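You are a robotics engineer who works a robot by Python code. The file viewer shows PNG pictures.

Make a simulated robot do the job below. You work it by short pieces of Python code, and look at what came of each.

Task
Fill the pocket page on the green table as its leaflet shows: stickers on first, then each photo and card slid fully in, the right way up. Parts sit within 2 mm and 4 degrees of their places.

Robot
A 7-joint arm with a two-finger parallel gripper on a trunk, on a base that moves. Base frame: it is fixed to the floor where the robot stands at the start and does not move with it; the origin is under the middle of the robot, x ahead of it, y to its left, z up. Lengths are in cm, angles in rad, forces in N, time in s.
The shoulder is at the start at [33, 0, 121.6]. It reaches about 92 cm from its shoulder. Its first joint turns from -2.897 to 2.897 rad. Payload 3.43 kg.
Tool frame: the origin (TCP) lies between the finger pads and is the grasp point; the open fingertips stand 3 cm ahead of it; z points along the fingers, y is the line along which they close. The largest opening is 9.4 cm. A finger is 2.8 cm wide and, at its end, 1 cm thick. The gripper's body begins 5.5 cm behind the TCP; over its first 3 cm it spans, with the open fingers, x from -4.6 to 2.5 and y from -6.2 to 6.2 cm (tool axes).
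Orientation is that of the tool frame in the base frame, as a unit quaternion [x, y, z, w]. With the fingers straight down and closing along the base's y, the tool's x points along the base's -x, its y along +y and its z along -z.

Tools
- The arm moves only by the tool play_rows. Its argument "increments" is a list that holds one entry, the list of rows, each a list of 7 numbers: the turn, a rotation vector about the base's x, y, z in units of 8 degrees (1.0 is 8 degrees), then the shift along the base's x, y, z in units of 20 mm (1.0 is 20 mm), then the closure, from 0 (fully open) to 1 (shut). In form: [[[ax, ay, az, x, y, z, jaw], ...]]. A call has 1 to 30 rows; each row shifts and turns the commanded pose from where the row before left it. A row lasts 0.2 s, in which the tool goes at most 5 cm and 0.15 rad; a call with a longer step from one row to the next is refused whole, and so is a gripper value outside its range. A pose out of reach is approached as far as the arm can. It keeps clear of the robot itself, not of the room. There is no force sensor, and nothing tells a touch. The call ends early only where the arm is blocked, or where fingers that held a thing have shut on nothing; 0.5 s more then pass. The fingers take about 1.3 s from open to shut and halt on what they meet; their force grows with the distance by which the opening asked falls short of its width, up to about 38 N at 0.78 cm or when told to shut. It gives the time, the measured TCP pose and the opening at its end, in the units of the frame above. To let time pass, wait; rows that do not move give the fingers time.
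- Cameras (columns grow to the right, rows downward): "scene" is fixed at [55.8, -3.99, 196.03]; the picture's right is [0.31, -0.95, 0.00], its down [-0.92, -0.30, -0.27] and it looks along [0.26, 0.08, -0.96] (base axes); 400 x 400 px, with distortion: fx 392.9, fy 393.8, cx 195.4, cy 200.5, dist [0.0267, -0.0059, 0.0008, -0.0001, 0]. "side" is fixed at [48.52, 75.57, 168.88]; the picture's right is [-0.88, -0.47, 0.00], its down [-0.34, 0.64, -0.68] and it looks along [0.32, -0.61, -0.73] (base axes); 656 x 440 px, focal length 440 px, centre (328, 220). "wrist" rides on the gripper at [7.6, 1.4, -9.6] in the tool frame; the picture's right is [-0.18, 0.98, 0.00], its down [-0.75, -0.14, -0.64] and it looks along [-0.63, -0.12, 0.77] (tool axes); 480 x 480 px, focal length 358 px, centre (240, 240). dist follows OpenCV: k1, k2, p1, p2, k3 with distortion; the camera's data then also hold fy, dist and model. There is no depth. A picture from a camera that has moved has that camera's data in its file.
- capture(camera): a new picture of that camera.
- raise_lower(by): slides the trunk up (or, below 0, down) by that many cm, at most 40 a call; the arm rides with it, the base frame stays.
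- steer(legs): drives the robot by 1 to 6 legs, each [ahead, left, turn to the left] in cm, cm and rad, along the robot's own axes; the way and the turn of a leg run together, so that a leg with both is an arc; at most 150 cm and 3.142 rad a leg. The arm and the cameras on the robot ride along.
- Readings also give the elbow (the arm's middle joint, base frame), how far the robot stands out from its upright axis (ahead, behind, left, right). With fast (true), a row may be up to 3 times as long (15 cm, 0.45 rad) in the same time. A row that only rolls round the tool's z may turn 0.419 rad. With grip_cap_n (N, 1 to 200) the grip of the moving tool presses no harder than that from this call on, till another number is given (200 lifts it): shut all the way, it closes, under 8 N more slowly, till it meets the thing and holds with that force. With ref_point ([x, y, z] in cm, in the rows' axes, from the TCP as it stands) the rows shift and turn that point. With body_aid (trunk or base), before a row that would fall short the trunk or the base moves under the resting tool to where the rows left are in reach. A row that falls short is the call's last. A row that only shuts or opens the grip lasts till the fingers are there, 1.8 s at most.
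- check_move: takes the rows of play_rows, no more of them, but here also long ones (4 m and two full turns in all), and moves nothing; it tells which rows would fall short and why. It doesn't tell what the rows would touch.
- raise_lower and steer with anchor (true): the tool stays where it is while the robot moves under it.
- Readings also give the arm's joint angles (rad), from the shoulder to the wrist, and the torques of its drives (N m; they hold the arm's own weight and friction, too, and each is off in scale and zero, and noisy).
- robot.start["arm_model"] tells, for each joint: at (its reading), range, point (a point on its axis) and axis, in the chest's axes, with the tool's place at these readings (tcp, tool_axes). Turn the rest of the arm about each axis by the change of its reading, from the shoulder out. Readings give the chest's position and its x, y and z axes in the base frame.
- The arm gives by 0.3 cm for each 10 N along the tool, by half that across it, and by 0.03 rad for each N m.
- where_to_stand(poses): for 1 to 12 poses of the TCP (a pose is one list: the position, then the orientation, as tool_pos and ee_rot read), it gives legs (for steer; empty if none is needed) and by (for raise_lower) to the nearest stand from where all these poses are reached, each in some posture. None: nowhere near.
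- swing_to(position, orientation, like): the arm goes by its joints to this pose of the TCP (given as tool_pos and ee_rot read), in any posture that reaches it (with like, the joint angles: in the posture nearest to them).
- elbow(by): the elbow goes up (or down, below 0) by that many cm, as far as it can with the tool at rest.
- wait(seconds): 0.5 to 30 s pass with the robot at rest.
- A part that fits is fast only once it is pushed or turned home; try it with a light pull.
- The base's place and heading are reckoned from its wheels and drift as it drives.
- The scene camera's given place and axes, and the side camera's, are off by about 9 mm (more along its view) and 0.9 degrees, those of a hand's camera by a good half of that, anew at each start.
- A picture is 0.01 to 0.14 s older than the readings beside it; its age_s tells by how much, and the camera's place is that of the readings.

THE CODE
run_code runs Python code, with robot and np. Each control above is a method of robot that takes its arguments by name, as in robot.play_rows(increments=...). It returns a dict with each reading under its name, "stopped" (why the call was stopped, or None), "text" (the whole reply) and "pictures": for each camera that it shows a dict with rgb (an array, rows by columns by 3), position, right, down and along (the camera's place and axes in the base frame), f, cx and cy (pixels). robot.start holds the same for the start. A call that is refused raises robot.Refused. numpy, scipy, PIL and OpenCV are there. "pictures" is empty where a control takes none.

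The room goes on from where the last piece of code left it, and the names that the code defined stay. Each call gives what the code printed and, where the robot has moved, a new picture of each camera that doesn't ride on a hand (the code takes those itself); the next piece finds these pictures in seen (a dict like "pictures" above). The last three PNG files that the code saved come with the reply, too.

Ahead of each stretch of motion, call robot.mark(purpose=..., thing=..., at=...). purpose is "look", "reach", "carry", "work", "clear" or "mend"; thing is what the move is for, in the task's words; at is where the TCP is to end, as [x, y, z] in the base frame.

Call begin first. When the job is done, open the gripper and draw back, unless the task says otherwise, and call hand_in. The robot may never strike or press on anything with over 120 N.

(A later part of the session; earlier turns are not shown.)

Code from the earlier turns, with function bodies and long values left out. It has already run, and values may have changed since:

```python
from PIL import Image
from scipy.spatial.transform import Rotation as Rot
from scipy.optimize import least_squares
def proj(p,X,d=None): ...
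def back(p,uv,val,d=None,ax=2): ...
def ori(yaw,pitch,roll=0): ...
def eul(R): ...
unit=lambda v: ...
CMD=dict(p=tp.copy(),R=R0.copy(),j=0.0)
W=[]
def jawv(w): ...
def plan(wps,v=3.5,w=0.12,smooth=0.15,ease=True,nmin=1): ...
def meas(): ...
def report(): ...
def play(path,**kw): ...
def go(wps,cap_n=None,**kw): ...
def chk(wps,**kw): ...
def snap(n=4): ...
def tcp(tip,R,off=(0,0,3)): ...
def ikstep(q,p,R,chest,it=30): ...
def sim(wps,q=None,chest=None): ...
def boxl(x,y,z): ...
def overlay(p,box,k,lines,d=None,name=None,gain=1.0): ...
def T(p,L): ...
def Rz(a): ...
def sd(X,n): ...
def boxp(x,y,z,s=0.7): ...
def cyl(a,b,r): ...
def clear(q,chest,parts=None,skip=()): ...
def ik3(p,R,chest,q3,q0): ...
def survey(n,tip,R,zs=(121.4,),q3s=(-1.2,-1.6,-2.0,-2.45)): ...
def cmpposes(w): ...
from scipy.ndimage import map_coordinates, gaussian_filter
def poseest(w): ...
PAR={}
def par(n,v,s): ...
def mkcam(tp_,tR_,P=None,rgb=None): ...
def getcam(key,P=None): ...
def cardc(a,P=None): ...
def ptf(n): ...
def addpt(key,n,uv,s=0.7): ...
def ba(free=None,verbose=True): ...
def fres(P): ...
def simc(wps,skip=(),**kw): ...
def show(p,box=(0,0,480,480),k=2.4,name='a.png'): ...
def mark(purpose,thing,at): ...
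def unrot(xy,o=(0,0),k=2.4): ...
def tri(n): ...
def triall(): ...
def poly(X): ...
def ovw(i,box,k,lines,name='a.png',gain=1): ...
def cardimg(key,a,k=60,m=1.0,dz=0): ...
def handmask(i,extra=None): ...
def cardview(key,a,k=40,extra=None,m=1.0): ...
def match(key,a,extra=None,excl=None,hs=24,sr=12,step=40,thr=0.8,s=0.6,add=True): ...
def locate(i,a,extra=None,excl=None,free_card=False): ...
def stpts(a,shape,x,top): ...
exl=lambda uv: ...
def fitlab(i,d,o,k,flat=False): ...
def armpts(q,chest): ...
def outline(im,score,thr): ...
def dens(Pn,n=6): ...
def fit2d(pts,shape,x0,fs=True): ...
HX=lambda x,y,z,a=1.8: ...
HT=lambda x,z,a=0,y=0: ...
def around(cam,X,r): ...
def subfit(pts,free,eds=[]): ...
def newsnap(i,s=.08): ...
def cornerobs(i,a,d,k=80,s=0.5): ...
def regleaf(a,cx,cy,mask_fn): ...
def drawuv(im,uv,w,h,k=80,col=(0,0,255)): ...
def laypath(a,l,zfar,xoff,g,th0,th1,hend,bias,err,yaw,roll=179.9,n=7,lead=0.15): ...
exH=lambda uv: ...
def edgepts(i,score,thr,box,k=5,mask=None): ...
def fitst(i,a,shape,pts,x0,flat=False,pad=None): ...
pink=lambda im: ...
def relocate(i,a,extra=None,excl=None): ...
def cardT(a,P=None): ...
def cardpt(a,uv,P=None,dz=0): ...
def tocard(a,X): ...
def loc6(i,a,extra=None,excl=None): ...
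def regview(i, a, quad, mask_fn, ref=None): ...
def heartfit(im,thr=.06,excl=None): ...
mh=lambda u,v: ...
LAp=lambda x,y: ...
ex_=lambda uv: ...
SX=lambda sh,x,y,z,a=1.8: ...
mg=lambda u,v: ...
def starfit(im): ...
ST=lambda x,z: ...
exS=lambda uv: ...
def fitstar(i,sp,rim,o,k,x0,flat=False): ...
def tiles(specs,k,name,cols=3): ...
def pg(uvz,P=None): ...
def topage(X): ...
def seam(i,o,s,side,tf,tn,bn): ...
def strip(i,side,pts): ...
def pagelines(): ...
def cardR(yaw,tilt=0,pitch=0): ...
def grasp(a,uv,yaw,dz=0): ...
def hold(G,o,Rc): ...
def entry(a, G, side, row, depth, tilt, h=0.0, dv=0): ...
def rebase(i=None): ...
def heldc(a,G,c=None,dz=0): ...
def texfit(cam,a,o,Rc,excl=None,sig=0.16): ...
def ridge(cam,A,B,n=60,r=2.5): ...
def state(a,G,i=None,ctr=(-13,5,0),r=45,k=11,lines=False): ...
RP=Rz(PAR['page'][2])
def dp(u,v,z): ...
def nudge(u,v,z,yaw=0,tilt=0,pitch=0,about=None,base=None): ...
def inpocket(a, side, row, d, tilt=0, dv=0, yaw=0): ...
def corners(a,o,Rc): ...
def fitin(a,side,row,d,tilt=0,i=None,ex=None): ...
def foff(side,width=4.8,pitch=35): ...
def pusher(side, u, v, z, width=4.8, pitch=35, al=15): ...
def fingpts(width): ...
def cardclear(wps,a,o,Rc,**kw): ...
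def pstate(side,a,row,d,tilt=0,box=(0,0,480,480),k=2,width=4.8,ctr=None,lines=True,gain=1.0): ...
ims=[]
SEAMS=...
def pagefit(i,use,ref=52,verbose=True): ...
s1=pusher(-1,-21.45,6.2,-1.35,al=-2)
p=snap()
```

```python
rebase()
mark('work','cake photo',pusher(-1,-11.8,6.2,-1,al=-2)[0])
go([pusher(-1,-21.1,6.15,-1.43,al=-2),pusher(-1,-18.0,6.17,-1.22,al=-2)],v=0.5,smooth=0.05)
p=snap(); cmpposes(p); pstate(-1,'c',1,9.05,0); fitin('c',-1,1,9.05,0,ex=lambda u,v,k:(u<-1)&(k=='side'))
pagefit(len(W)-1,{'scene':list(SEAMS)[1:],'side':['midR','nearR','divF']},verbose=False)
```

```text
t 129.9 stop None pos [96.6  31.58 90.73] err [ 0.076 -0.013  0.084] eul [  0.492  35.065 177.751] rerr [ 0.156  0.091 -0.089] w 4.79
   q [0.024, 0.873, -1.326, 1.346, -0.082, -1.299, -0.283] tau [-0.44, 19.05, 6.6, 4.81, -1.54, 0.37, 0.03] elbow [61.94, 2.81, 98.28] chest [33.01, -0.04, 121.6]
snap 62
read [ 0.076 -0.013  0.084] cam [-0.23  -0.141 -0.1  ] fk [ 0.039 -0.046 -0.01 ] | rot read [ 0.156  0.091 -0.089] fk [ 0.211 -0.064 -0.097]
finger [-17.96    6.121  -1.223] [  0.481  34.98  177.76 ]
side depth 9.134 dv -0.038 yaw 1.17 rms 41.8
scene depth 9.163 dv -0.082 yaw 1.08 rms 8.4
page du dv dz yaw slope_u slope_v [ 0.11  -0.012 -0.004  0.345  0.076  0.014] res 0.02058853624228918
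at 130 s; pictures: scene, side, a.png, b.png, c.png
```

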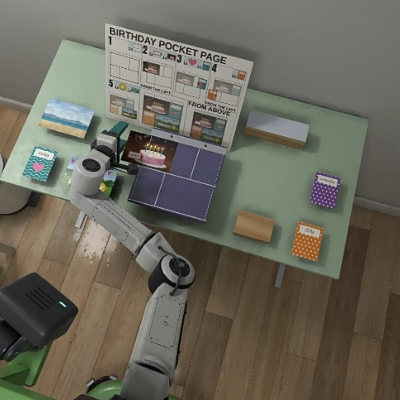

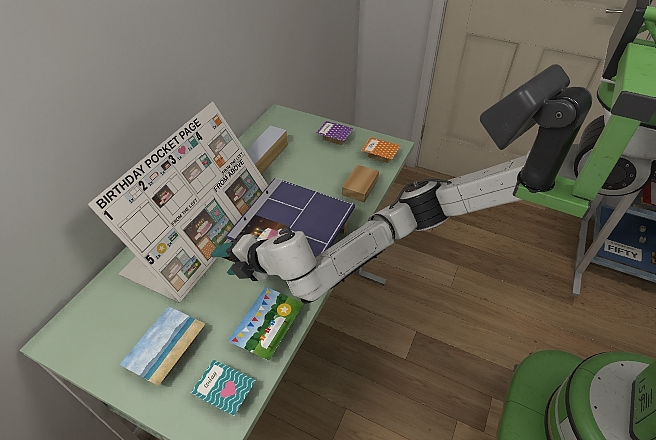

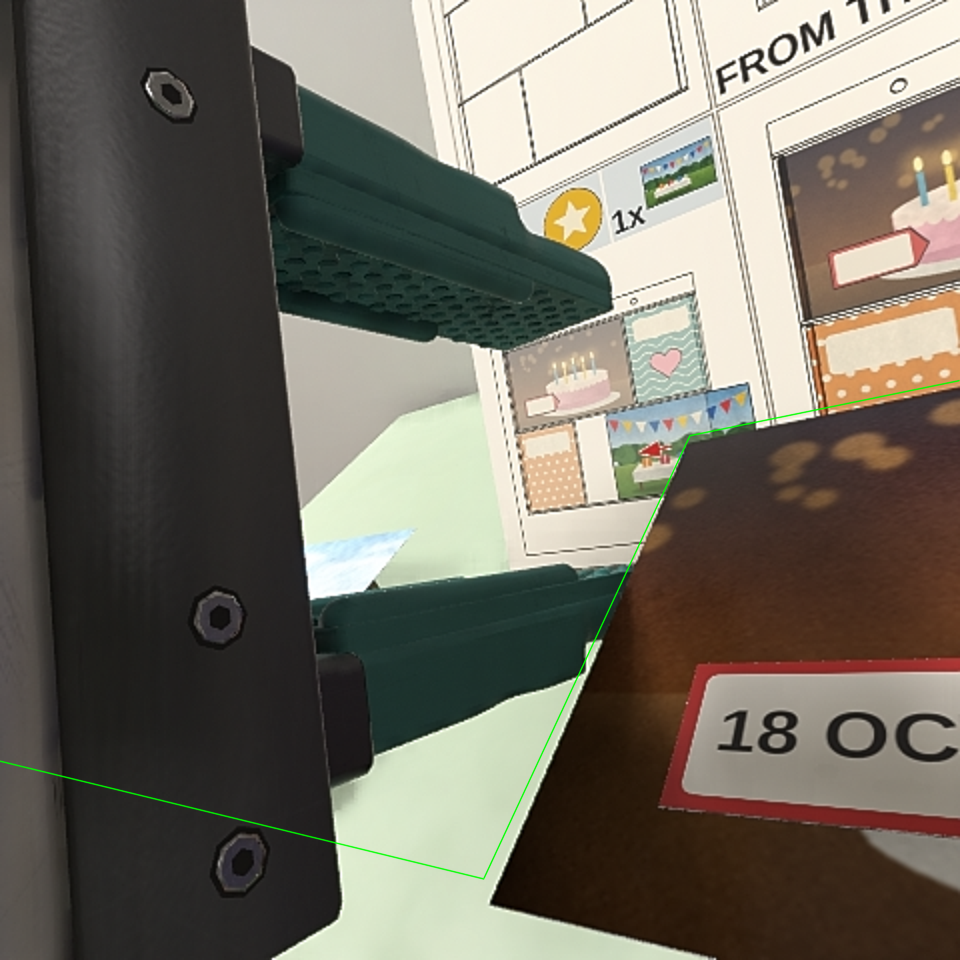

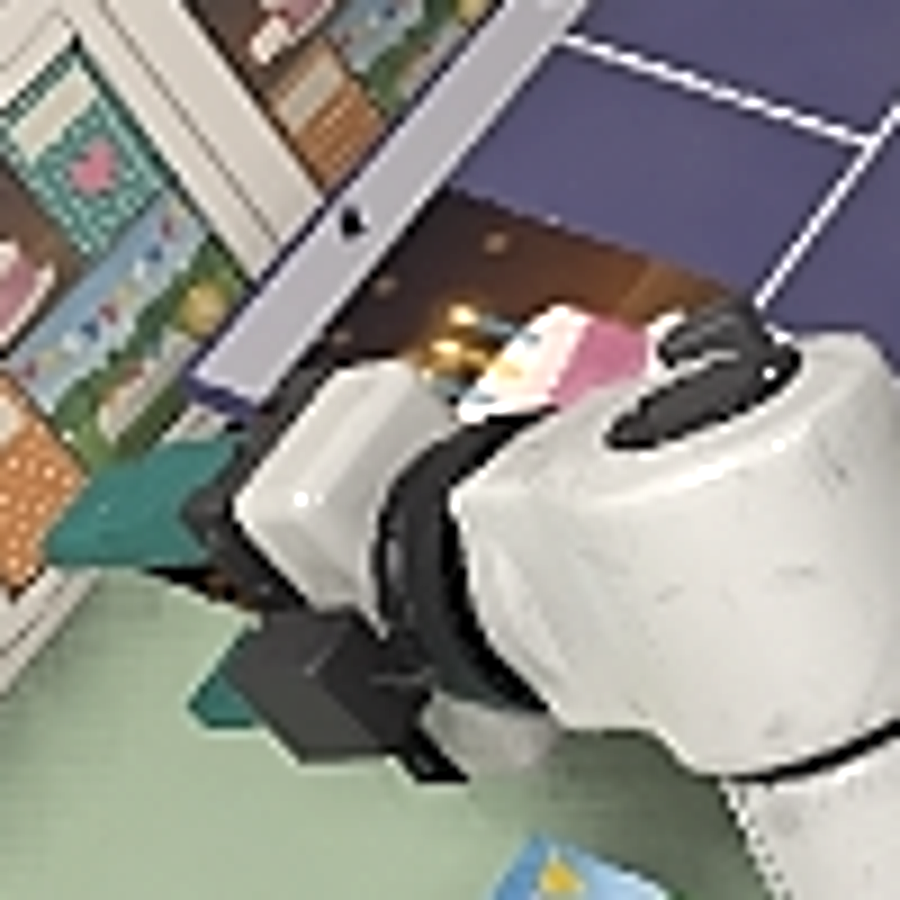

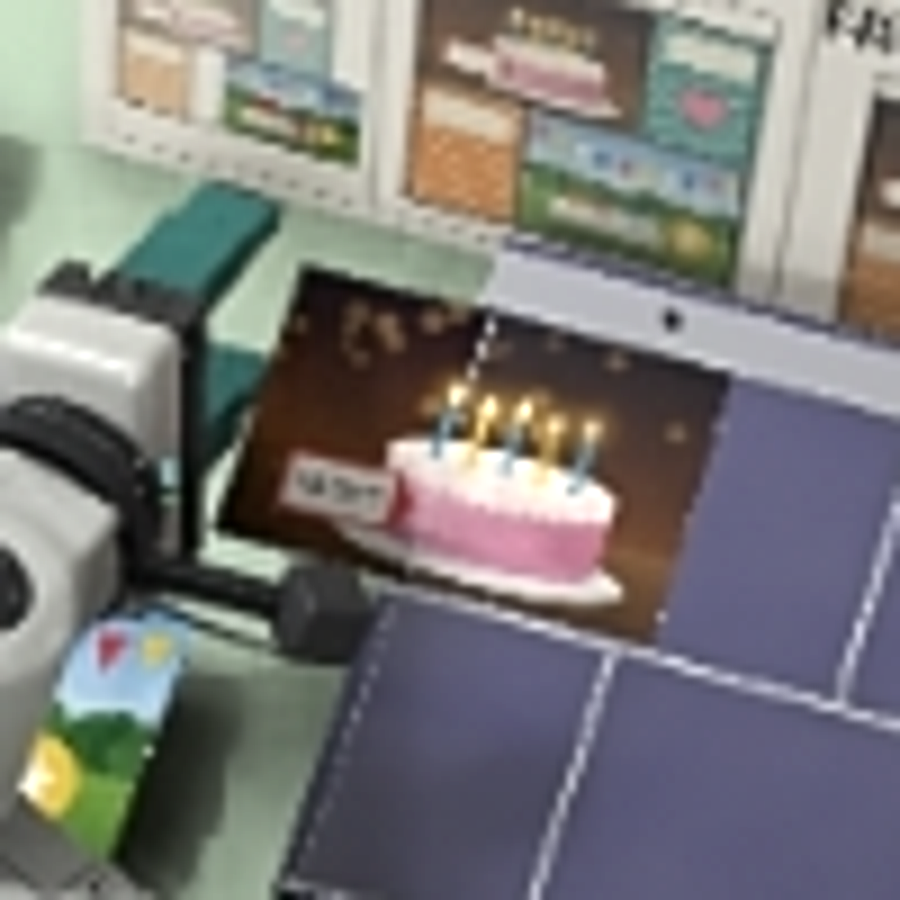

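```python
rebase()
go([pusher(-1,-15.5,6.24,-1.13,al=-2),pusher(-1,-11.95,6.30,-1.05,al=-2)],v=0.6,smooth=0.05)
p=snap(); cmpposes(p); pstate(-1,'c',1,15.15,0,lines=False); fitin('c',-1,1,15.15,0,ex=lambda u,v,k:(u<1)&(k=='side'))
pagefit(len(W)-1,{'scene':['midC','midR','nearC','nearR','divF'],'side':['midR','divF']},verbose=True)
```

```text
t 133.0 stop None pos [97.07 25.54 90.87] err [ 0.219 -0.01   0.054] eul [  0.244  34.771 177.133] rerr [-0.349 -0.207  0.017] w 4.79
   q [0.194, 0.831, -1.363, 1.478, -0.089, -1.293, -0.363] tau [-0.12, 17.81, 6.72, 4.53, -1.64, 0.34, 0.15] elbow [61.14, -1.77, 97.35] chest [33.01, -0.02, 121.57]
snap 63
read [ 0.219 -0.01   0.054] cam [-0.027 -0.064  0.016] fk [0.113 0.06  0.097] | rot read [-0.349 -0.207  0.017] fk [-0.193 -0.211 -0.03 ]
finger [-11.934   6.406  -0.979] [  0.261  34.787 177.204]
side depth 15.053 dv -0.116 yaw -0.46 rms 40.4
scene depth 15.112 dv -0.125 yaw -0.04 rms 8.8
scene midC [-2.44 -0.05  0.17  0.14]
scene midR [-0.08 -0.06 -0.19 -0.12]
scene nearC [ 0.13  0.09 -0.    0.01]
scene nearR [-0.05 -0.1  -0.12 -0.21]
scene divF [0.3  0.33 0.2  0.2 ]
side midR [-0.13 -0.09 -0.12 -0.14]
side divF [0.3  0.17 0.23 0.19]
page du dv dz yaw slope_u slope_v [ 0.112 -0.009  0.006  0.388 -0.181  0.109] res 0.0221580566901289
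at 133 s; pictures: scene, side, a.png, b.png, c.png
```

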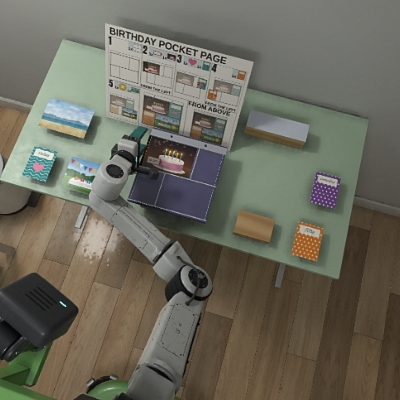

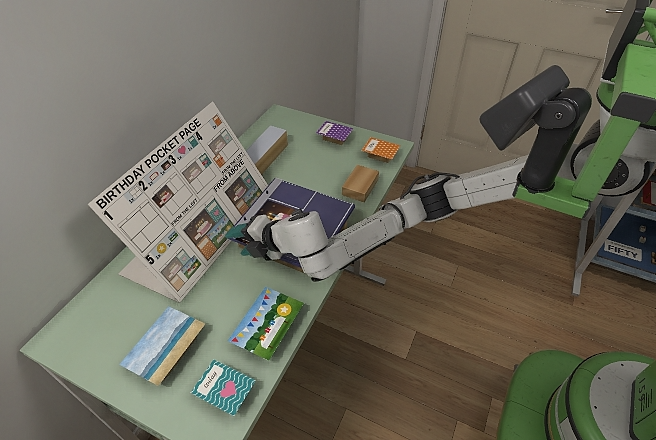

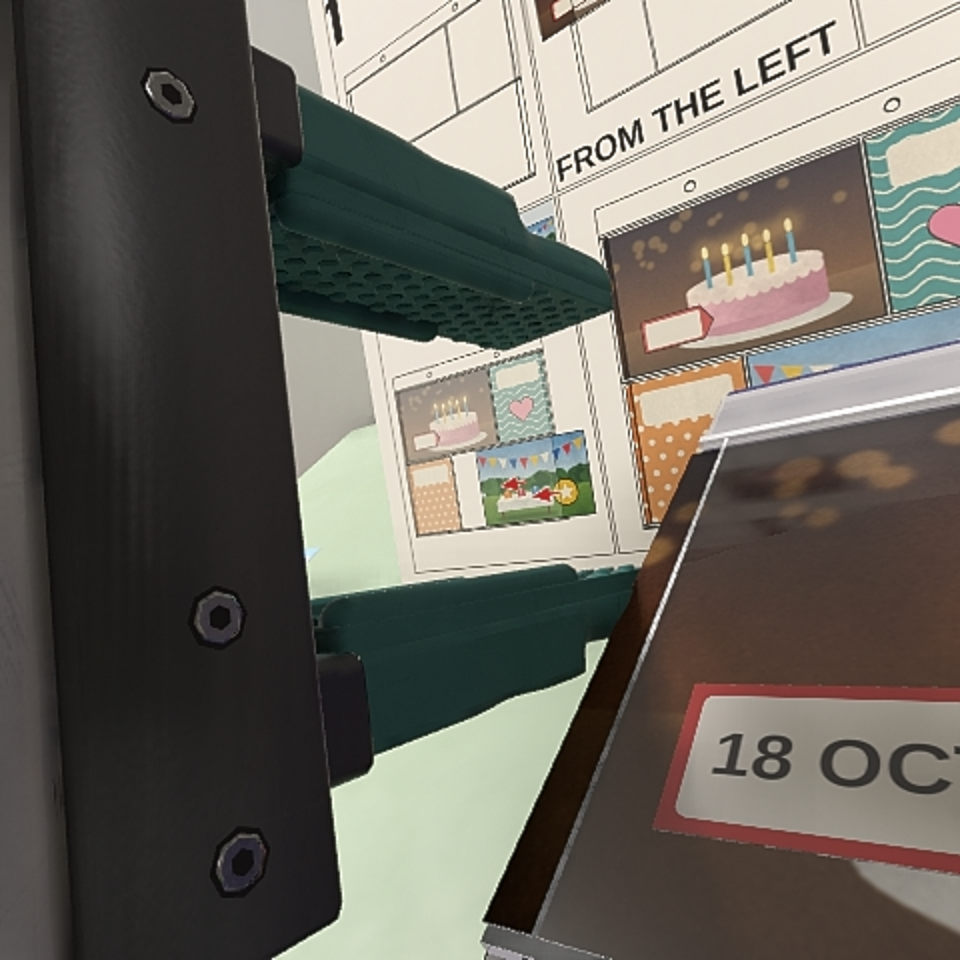

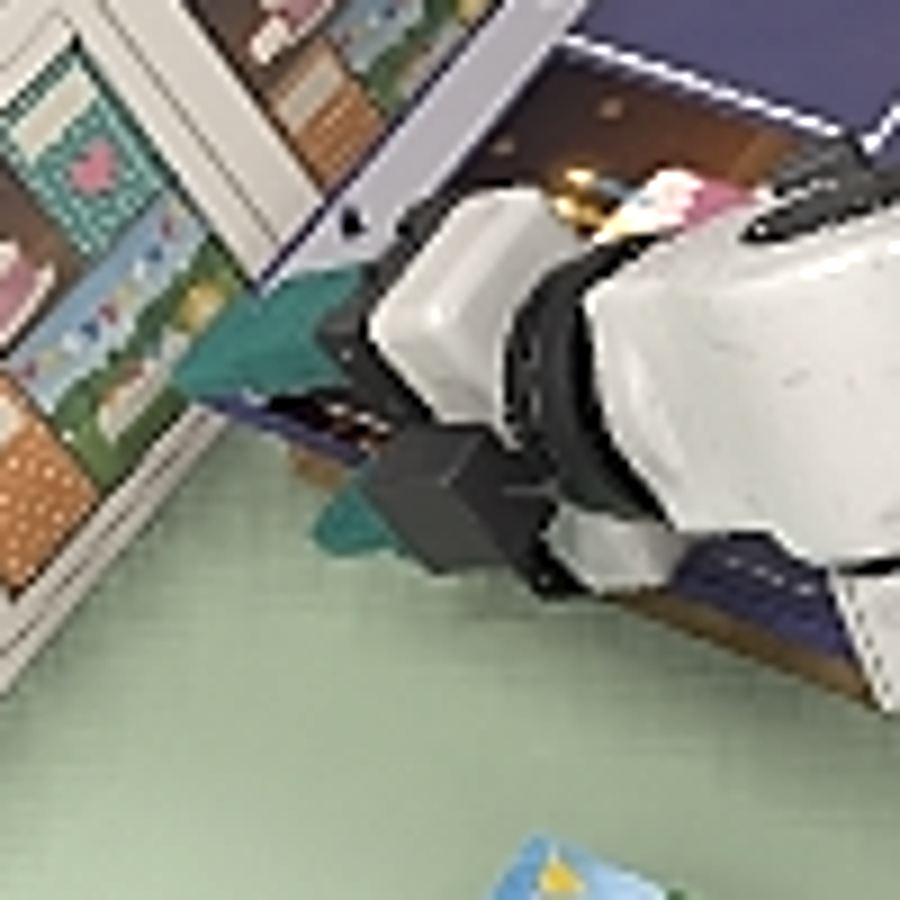

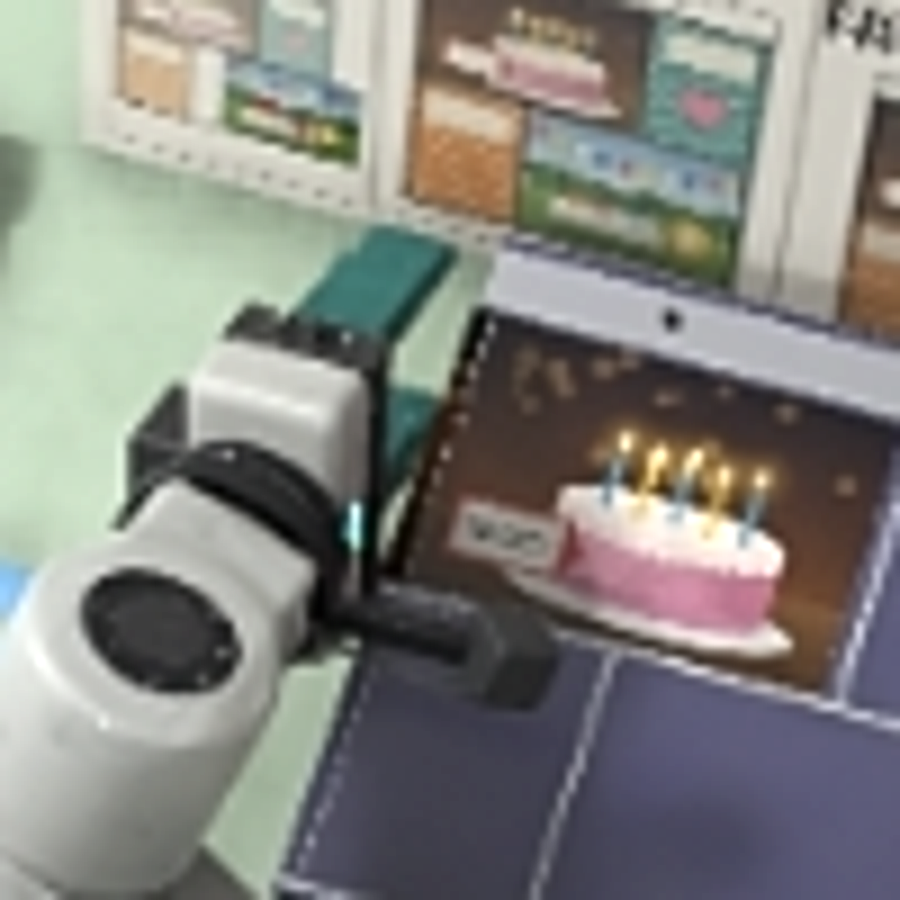

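```python
show(W[63],(230,430,290,480),18,'a.png'); show(W[63],(335,190,395,240),18,'b.png')
c=getcam(('w',63))
im=np.rot90(W[62]['rgb'],-1)[50:220,375:480]; im2=np.rot90(W[63]['rgb'],-1)[60:230,290:460]
Image.fromarray(np.hstack([im,im2])).resize((275*5,170*5),Image.BICUBIC).save('c.png')
```

```text
at 133 s; pictures: a.png, b.png, c.png
```

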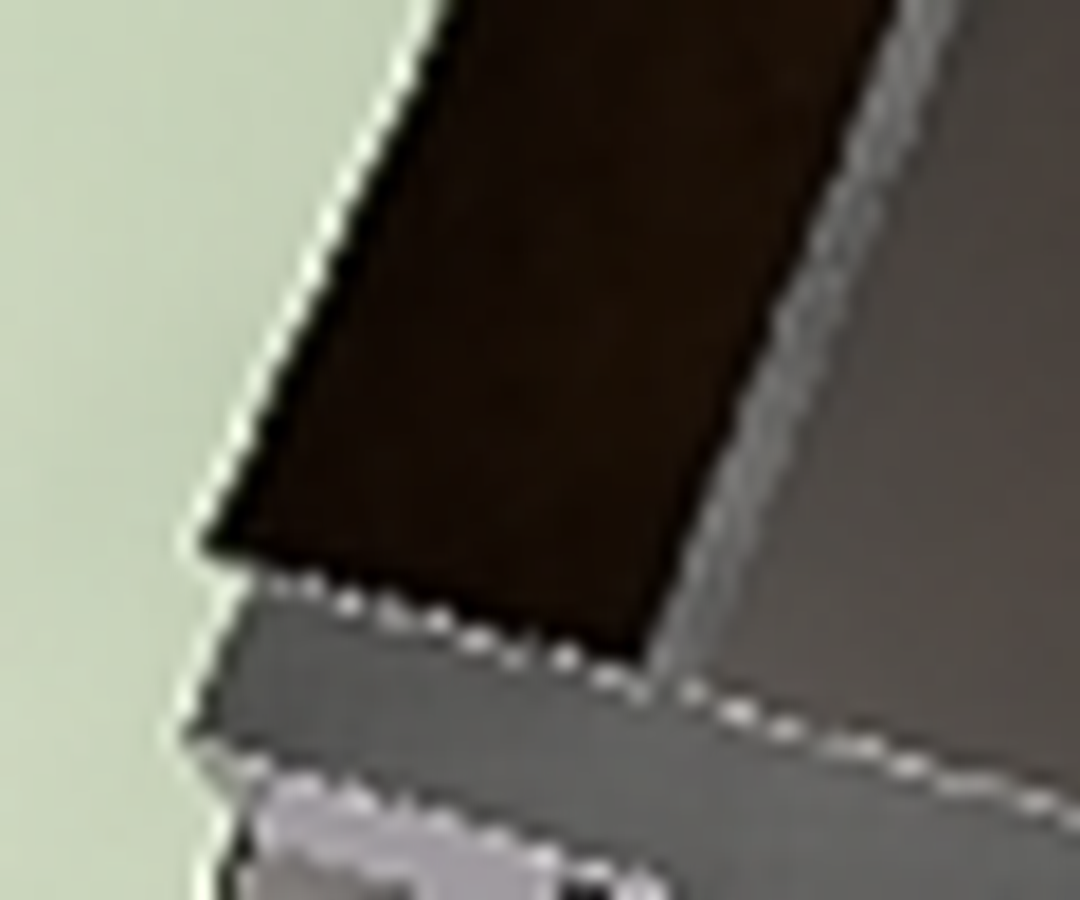

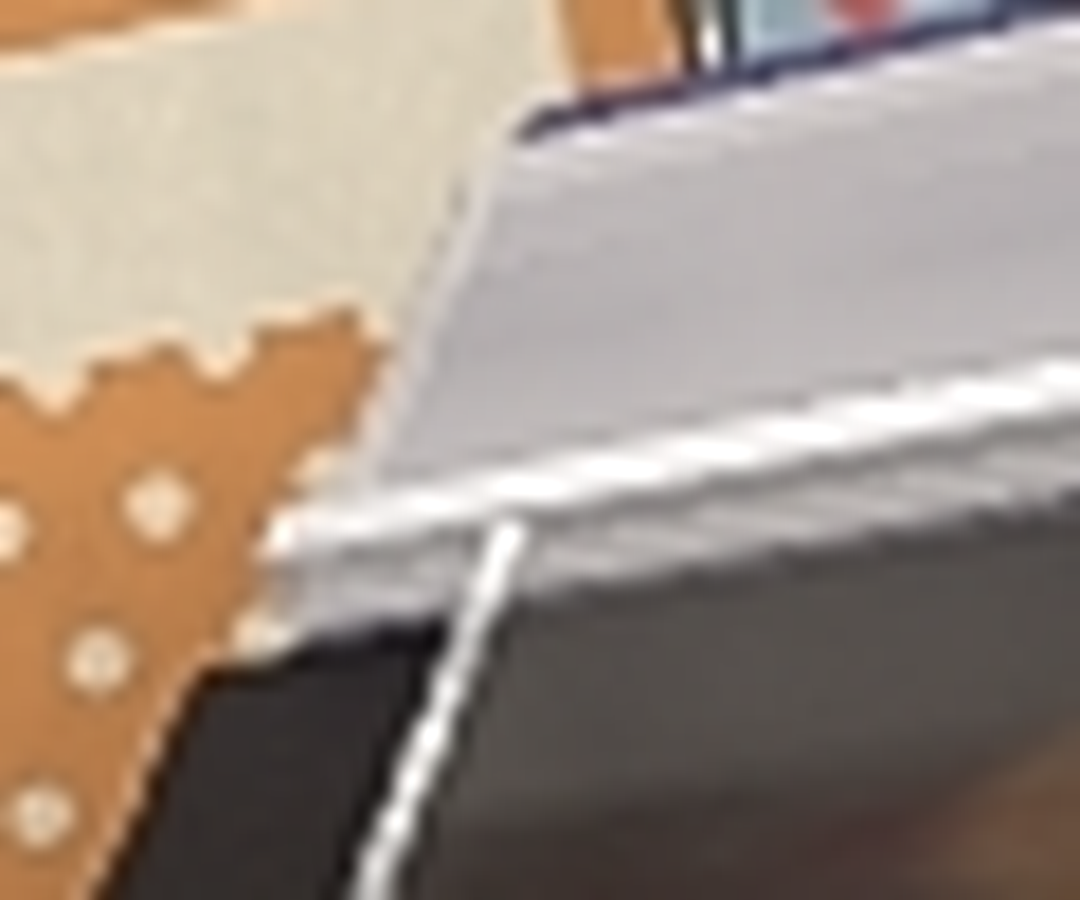

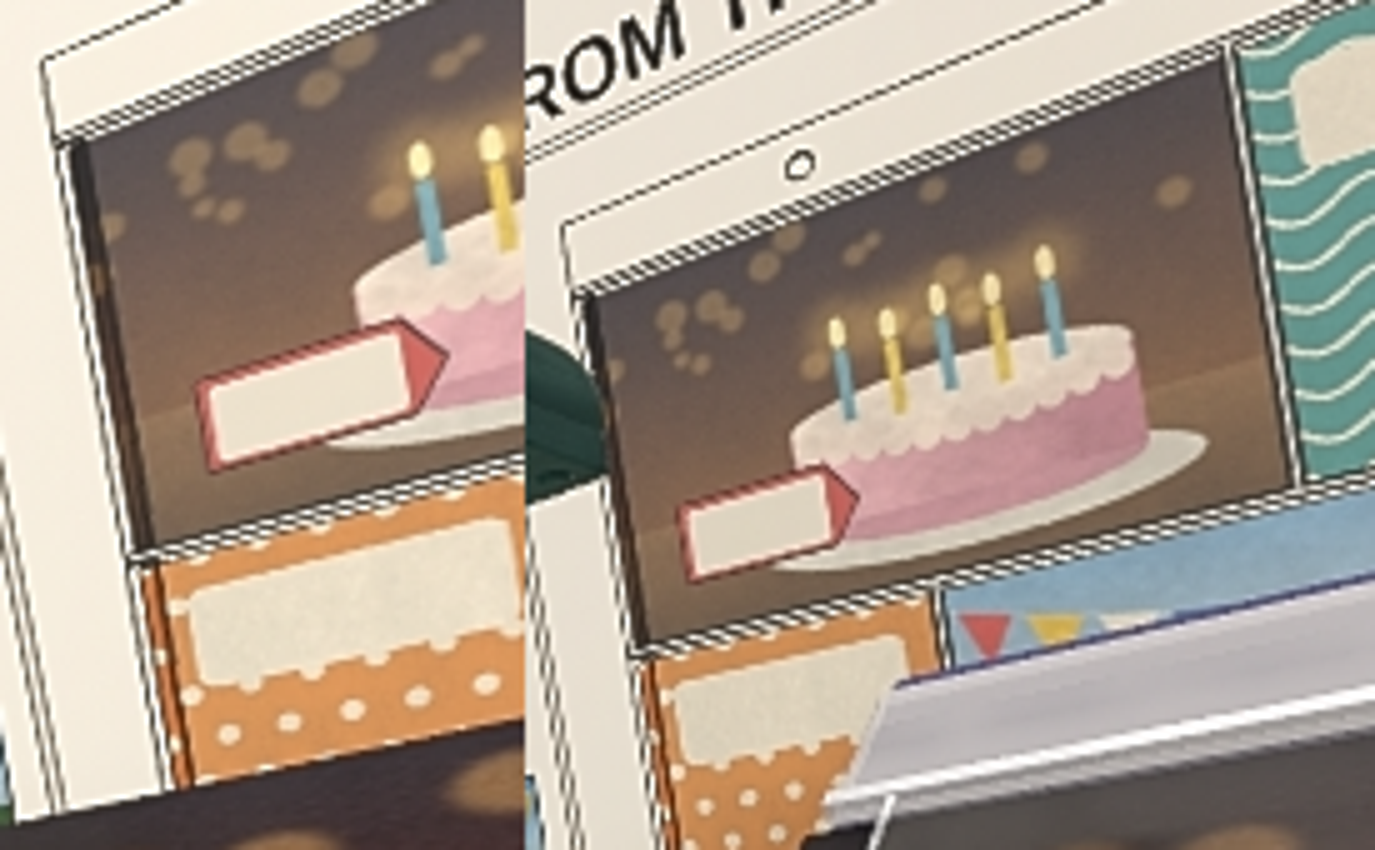

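```python
c=getcam(('w',63)); Z0=PAR['page'][3]
def pt(c,xy,o,k,z): return topage(back(c,unrot(xy,o,k),Z0+z))[0]
for n,xy,o,z in [('card near',(200,545),(230,430),.07),('card mid',(448,0),(230,430),.07),('seam end',(255,575),(230,430),.227),('seam end',(180,740),(230,430),.227),('floor edge',(218,880),(230,430),.0),('film',(640,670),(230,430),.227),('film',(897,0),(230,430),.227),('card far',(200,670),(335,190),.07),('far seam top',(268,550),(335,190),.227),('far seam bot',(280,635),(335,190),.02),('film far',(500,525),(335,190),.227),('board corner',(530,110),(335,190),0)]:
    print(n,pt(c,xy,o,18,z))
def toff(side,width=4.8): return np.array([-side*1.377,-(width/2+0.05),2.99])
def tipper(side,u,v,z,width=4.8,pitch=58,al=7,yaw=9):
    # upper finger's leading pad corner at page coordinates
    R=RP@Rz(side*yaw)@Rot.from_euler('x',-side*al,degrees=True).as_matrix()@ori(0,pitch,180)
    return pg((u,v,z))[0]-R@toff(side,width),R,jawv(width)
t0=tipper(-1,-11.35,5.3,-0.1)
print(t0[0],eul(t0[1])); F=topage(t0[0]+fingpts(4.8)@t0[1].T); lo=fingpts(4.8)[:,1]>0
print('lower finger max u below z .3',F[lo&(F[:,2]<0.3),0].max(),'min z',F[:,2].min(),'upper',F[~lo&(F[:,2]<0.25),0].max())
t1=tipper(-1,-11.8,5.6,0.5)
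wps=[nudge(-0.7,-0.3,0),t1]
simc(wps+[t0])
for p_,R_,j in plan(wps,v=1.5,w=0.1):
    F=topage(p_+fingpts(4.8)@R_.T); print(round(F[(F[:,2]<0.3),0].max(),2),end=' ')
```

```text
card near [-11.902   0.135   0.07 ]
card mid [-11.899   0.89    0.07 ]
seam end [-11.677   0.056   0.227]
seam end [-11.679  -0.149   0.227]
floor edge [-11.72  -0.2    0.  ]
film [-11.1     0.077   0.227]
film [-11.113   0.936   0.227]
card far [-11.913  10.242   0.07 ]
far seam top [-11.748  10.481   0.227]
far seam bot [-11.779  10.434   0.02 ]
film far [-11.167  10.389   0.227]
board corner [-11.736  13.103   0.   ]
[92.806 25.06  88.843] [   3.906   57.323 -166.955]
lower finger max u below z .3 -12.21349405355131 min z -3.214439289372862 upper -11.234330667737197
rows 7 qend [ 0.15  0.8  -1.18  1.56  0.27 -1.55 -0.34] margin 0.46 [(2.4, ('body', 'page')), (5.7, ('cam', 'page')), (6.4, ('box', 'page')), (6.4, ('flange', 'page')), (6.6, ('fore', 'page'))]
-12.3 -12.57 -12.64 -12.65 -12.67 -12.68 -12.68 -12.68
at 133 s; pictures: none, as the robot has not moved
```

```python
rebase()
t1=tipper(-1,-11.75,5.3,0.5)
mark('reach','cake photo',t1[0])
go([nudge(-0.7,-0.3,0),t1],v=1.3,w=0.09)
p=snap(); cmpposes(p); i=len(W)-1; c=getcam(('w',i))
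print('corner',topage(c['tp']+c['tR']@toff(-1)))
show(p,(0,0,480,480),2,'a.png'); ovw(i,(240,40,400,360),3.5,[],'b.png',1.6)
```

```text
t 135.0 stop None pos [92.79 25.41 89.46] err [-0.003 -0.05   0.017] eul [   4.27    57.599 -166.777] rerr [0.075 0.282 0.214] w 4.79
   q [0.138, 0.81, -1.162, 1.566, 0.278, -1.564, -0.346] tau [-0.2, 18.43, 5.83, 5.4, -1.51, 0.32, 0.02] elbow [61.17, -0.23, 97.01] chest [33.01, -0.02, 121.57]
snap 64
read [-0.003 -0.05   0.017] cam [-0.139 -0.073 -0.076] fk [ 0.011 -0.018  0.048] | rot read [0.075 0.282 0.214] fk [-0.025  0.325  0.172]
corner [[-11.723   5.248   0.478]]
at 135 s; pictures: scene, side, a.png, b.png
```

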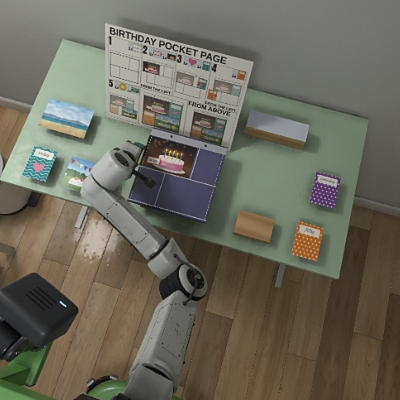

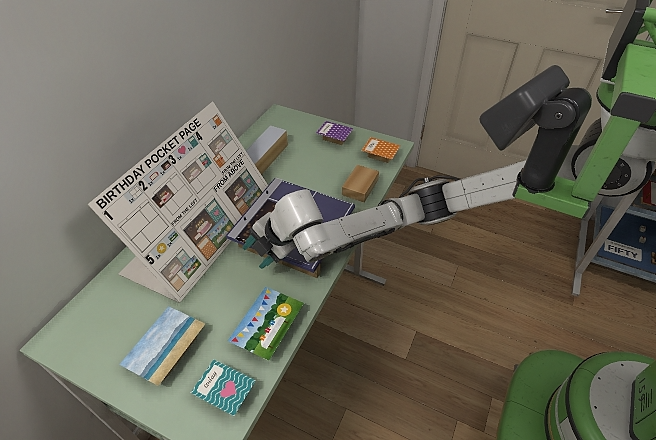

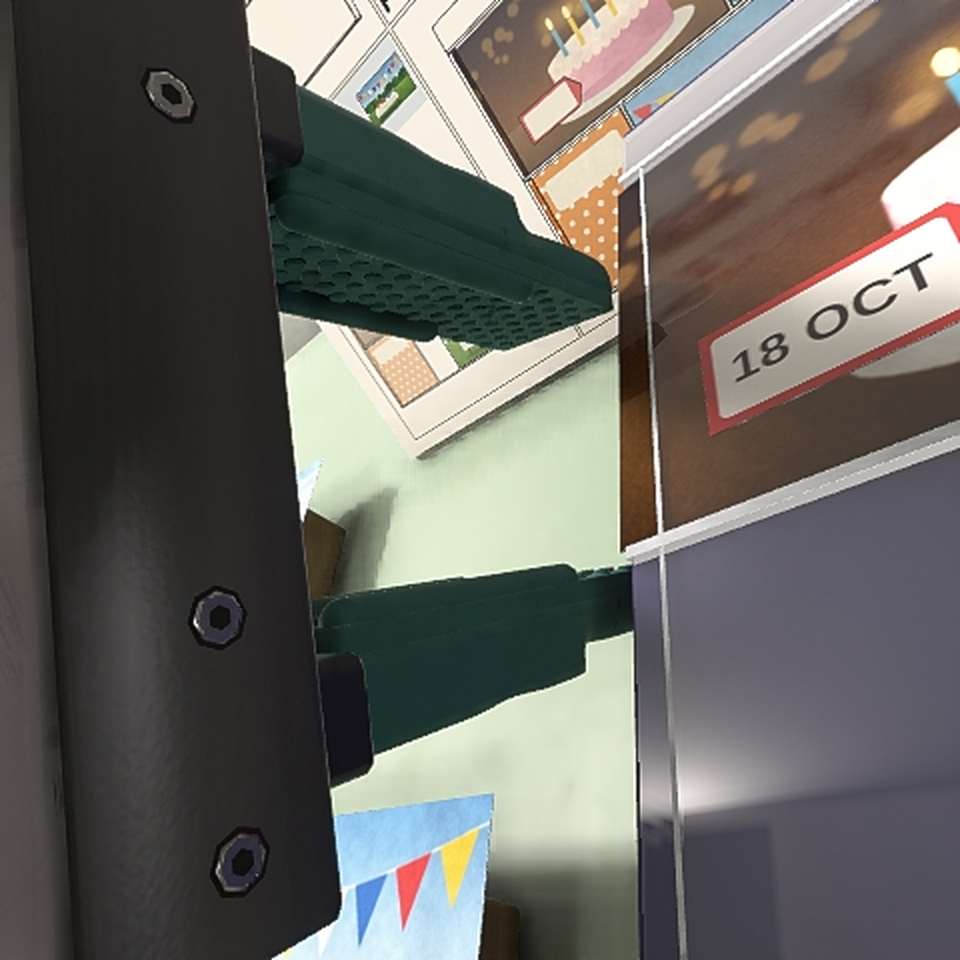

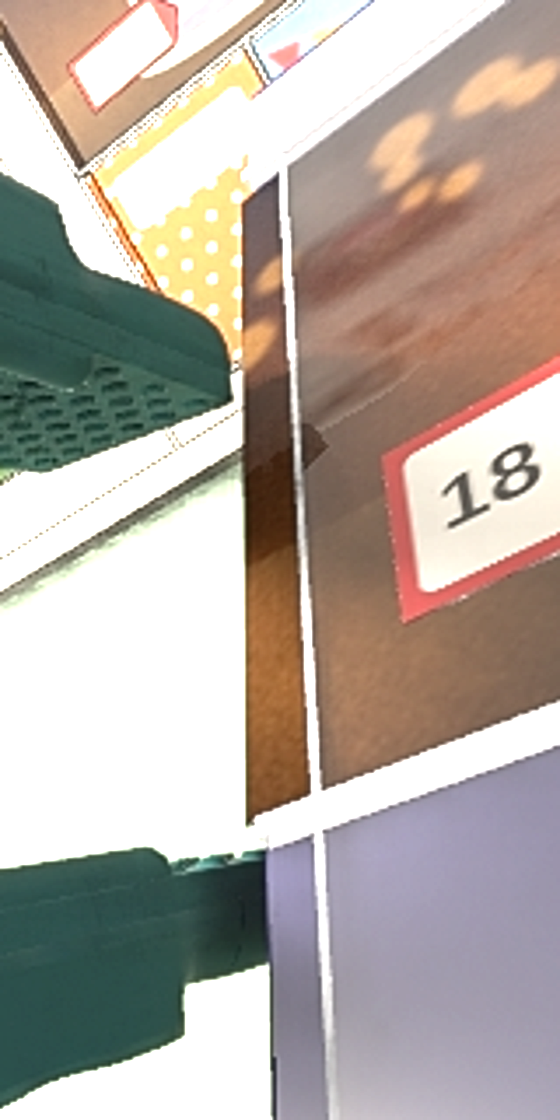

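```python
def prof(c,side,v0,v1,z,ur=(10.7,12.4)):
    us=side*np.arange(ur[0],ur[1],0.01); vs=np.linspace(v0,v1,30)
    U,V=np.meshgrid(us,vs); q=proj(c,pg(np.c_[U.ravel(),V.ravel(),np.full(U.size,z)]))
    I=np.stack([map_coordinates(c['rgb'][...,k].astype(float),[q[:,1]-.5,q[:,0]-.5],order=1) for k in range(3)],1).reshape(30,-1,3).mean(0)
    g=np.linalg.norm(gaussian_filter(I,(1.5,0),order=(1,0)),axis=1); s=np.sign(gaussian_filter(I.mean(1),1.5,order=1))
    return [(round(us[j],2),int(round(s[j]*g[j]))) for j in range(2,len(us)-2) if g[j]>2 and g[j]>=g[j-1] and g[j]>g[j+1]]
for v0,v1 in ((0.6,1.6),(3,4.5),(8,9.5),(-2,-1),(-5,-4)):
    print(v0,v1,'z.07',prof(c,-1,v0,v1,0.07)); print('      z.227',prof(c,-1,v0,v1,0.227))
q=proj(c,c['tp']+c['tR']@toff(-1))[0]; print('corner px upright',480-q[1],q[0])
for n,xy,z in [('card far',(619,194),.07),('seam end',(625.5,549),.227),('seam end',(626,556),.227)]: print(n,pt(c,xy,(0,0),2,z))
show(p,(285,130,345,190),16,'a.png')
```

```text
0.6 1.6 z.07 [(np.float64(-11.06), -3), (np.float64(-11.13), 54), (np.float64(-11.23), -57), (np.float64(-11.83), -3), (np.float64(-11.9), 55), (np.float64(-11.97), -3)]
      z.227 [(np.float64(-10.96), -3), (np.float64(-11.04), 54), (np.float64(-11.12), -59), (np.float64(-11.19), 3), (np.float64(-11.71), -3), (np.float64(-11.79), 54), (np.float64(-11.86), -3)]
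3 4.5 z.07 [(np.float64(-11.16), 22), (np.float64(-11.24), -29), (np.float64(-11.89), 37)]
      z.227 [(np.float64(-11.06), 24), (np.float64(-11.14), -31), (np.float64(-11.78), 34)]
8 9.5 z.07 [(np.float64(-11.19), 40), (np.float64(-11.29), -43), (np.float64(-11.92), 39), (np.float64(-12.0), -7), (np.float64(-12.31), 7)]
      z.227 [(np.float64(-11.0), -2), (np.float64(-11.09), 41), (np.float64(-11.19), -46), (np.float64(-11.8), 39), (np.float64(-11.88), -6), (np.float64(-12.2), 6), (np.float64(-12.36), -4)]
-2 -1 z.07 [(np.float64(-11.12), 22), (np.float64(-11.2), -29), (np.float64(-11.64), -9), (np.float64(-11.69), 33), (np.float64(-11.74), -2)]
      z.227 [(np.float64(-11.02), 23), (np.float64(-11.1), -30), (np.float64(-11.53), -8), (np.float64(-11.57), 25), (np.float64(-12.35), 3)]
-5 -4 z.07 [(np.float64(-11.1), 23), (np.float64(-11.18), -29), (np.float64(-11.58), 3), (np.float64(-11.63), -11), (np.float64(-11.68), 31)]
      z.227 [(np.float64(-11.0), 23), (np.float64(-11.08), -29), (np.float64(-11.47), 3), (np.float64(-11.52), -11), (np.float64(-11.57), 33)]
corner px upright 306.965964033711 155.88360763015106
card far [-11.883  10.138   0.07 ]
seam end [-11.693  -0.074   0.227]
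seam end [-11.685  -0.201   0.227]
at 135 s; pictures: a.png
```

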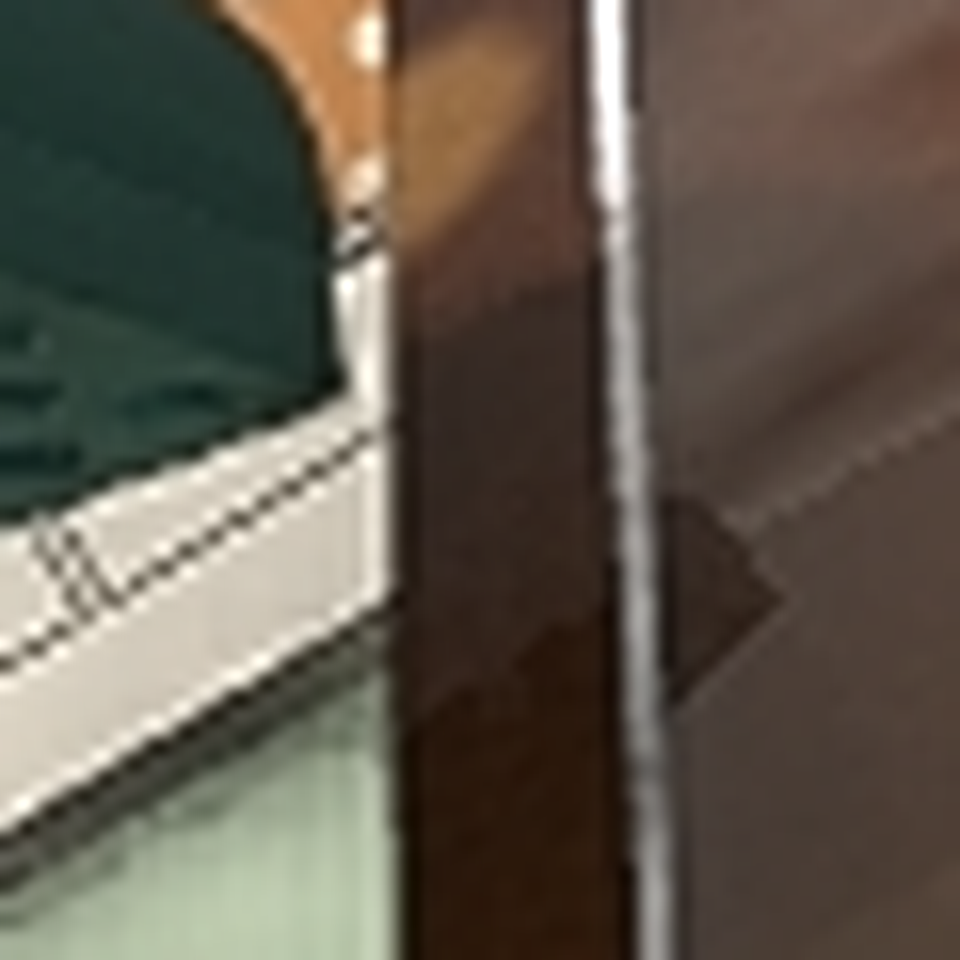

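```python
rebase()
w1=nudge(0,0,-0.57); w2=nudge(0.46,0,0,base=w1)
mark('work','cake photo',w2[0])
path=plan([w1],v=0.2); sv=dict(CMD); CMD.update(p=w1[0],R=w1[1]); path+=[path[-1]]+plan([w2],v=0.15); CMD.update(sv)
play(path)
p=snap(); cmpposes(p); i=len(W)-1; c=getcam(('w',i))
print('corner',topage(c['tp']+c['tR']@toff(-1)))
def edges(c,side,vr):
    for v0,v1 in vr: print(v0,v1,'z.07',[(float(a),b) for a,b in prof(c,side,v0,v1,0.07) if abs(b)>3],' z.227',[(float(a),b) for a,b in prof(c,side,v0,v1,0.227) if abs(b)>10][:2])
edges(c,-1,((0.6,1.6),(3,4),(8,9.5),(-2,-1)))
pstate(-1,'c',1,15.5,0,box=(200,40,420,330),k=3.5,lines=False,ctr=(-3,5,0),gain=1.3); fitin('c',-1,1,15.5,0,ex=lambda u,v,k:(u<1)&(k=='side')|(u<-4))
pagefit(i,{'scene':['midC','midR','nearC','nearR','divF'],'side':['midR','divF']},verbose=False)
```

```text
t 137.4 stop None pos [92.72 25.02 89.01] err [-0.04   0.059  0.14 ] eul [   4.1     57.356 -167.025] rerr [-0.06  -0.28   0.093] w 4.82
   q [0.148, 0.799, -1.168, 1.567, 0.265, -1.552, -0.353] tau [0.44, 16.55, 5.59, 3.73, -0.81, -0.14, 0.11] elbow [60.81, -0.84, 96.68] chest [32.99, -0.02, 121.58]
snap 65
read [-0.04   0.059  0.14 ] cam [-0.122  0.028  0.073] fk [0.058 0.15  0.157] | rot read [-0.06  -0.28   0.093] fk [-0.174 -0.355  0.154]
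corner [[-11.356   5.219   0.054]]
0.6 1.6 z.07 [(-11.09, 55), (-11.2, -55), (-11.47, 24), (-11.58, -4), (-11.64, 38)]  z.227 [(-10.98, 51), (-11.08, -57)]
3 4 z.07 [(-11.11, 26), (-11.2, -32), (-11.47, 6), (-11.64, 50), (-11.7, -6)]  z.227 [(-11.0, 27), (-11.09, -32)]
8 9.5 z.07 [(-11.15, 46), (-11.25, -51), (-11.53, 21), (-11.64, 16), (-11.74, -7), (-12.03, 4), (-12.16, -4)]  z.227 [(-11.03, 47), (-11.14, -55)]
-2 -1 z.07 [(-11.09, 15), (-11.17, -30), (-11.6, -10), (-11.64, 17), (-11.77, -23)]  z.227 [(-10.98, 19), (-11.05, -34)]
finger [-12.461   0.298  -2.854] [   3.976   57.366 -167.205]
side depth 15.685 dv -0.785 yaw -5.8 rms 25.6
scene depth 15.485 dv -0.095 yaw 0.24 rms 8.9
page du dv dz yaw slope_u slope_v [ 0.107  0.012 -0.069  0.152  0.929  0.058] res 0.034403786425788854
at 137 s; pictures: scene, side, a.png, b.png, c.png
```

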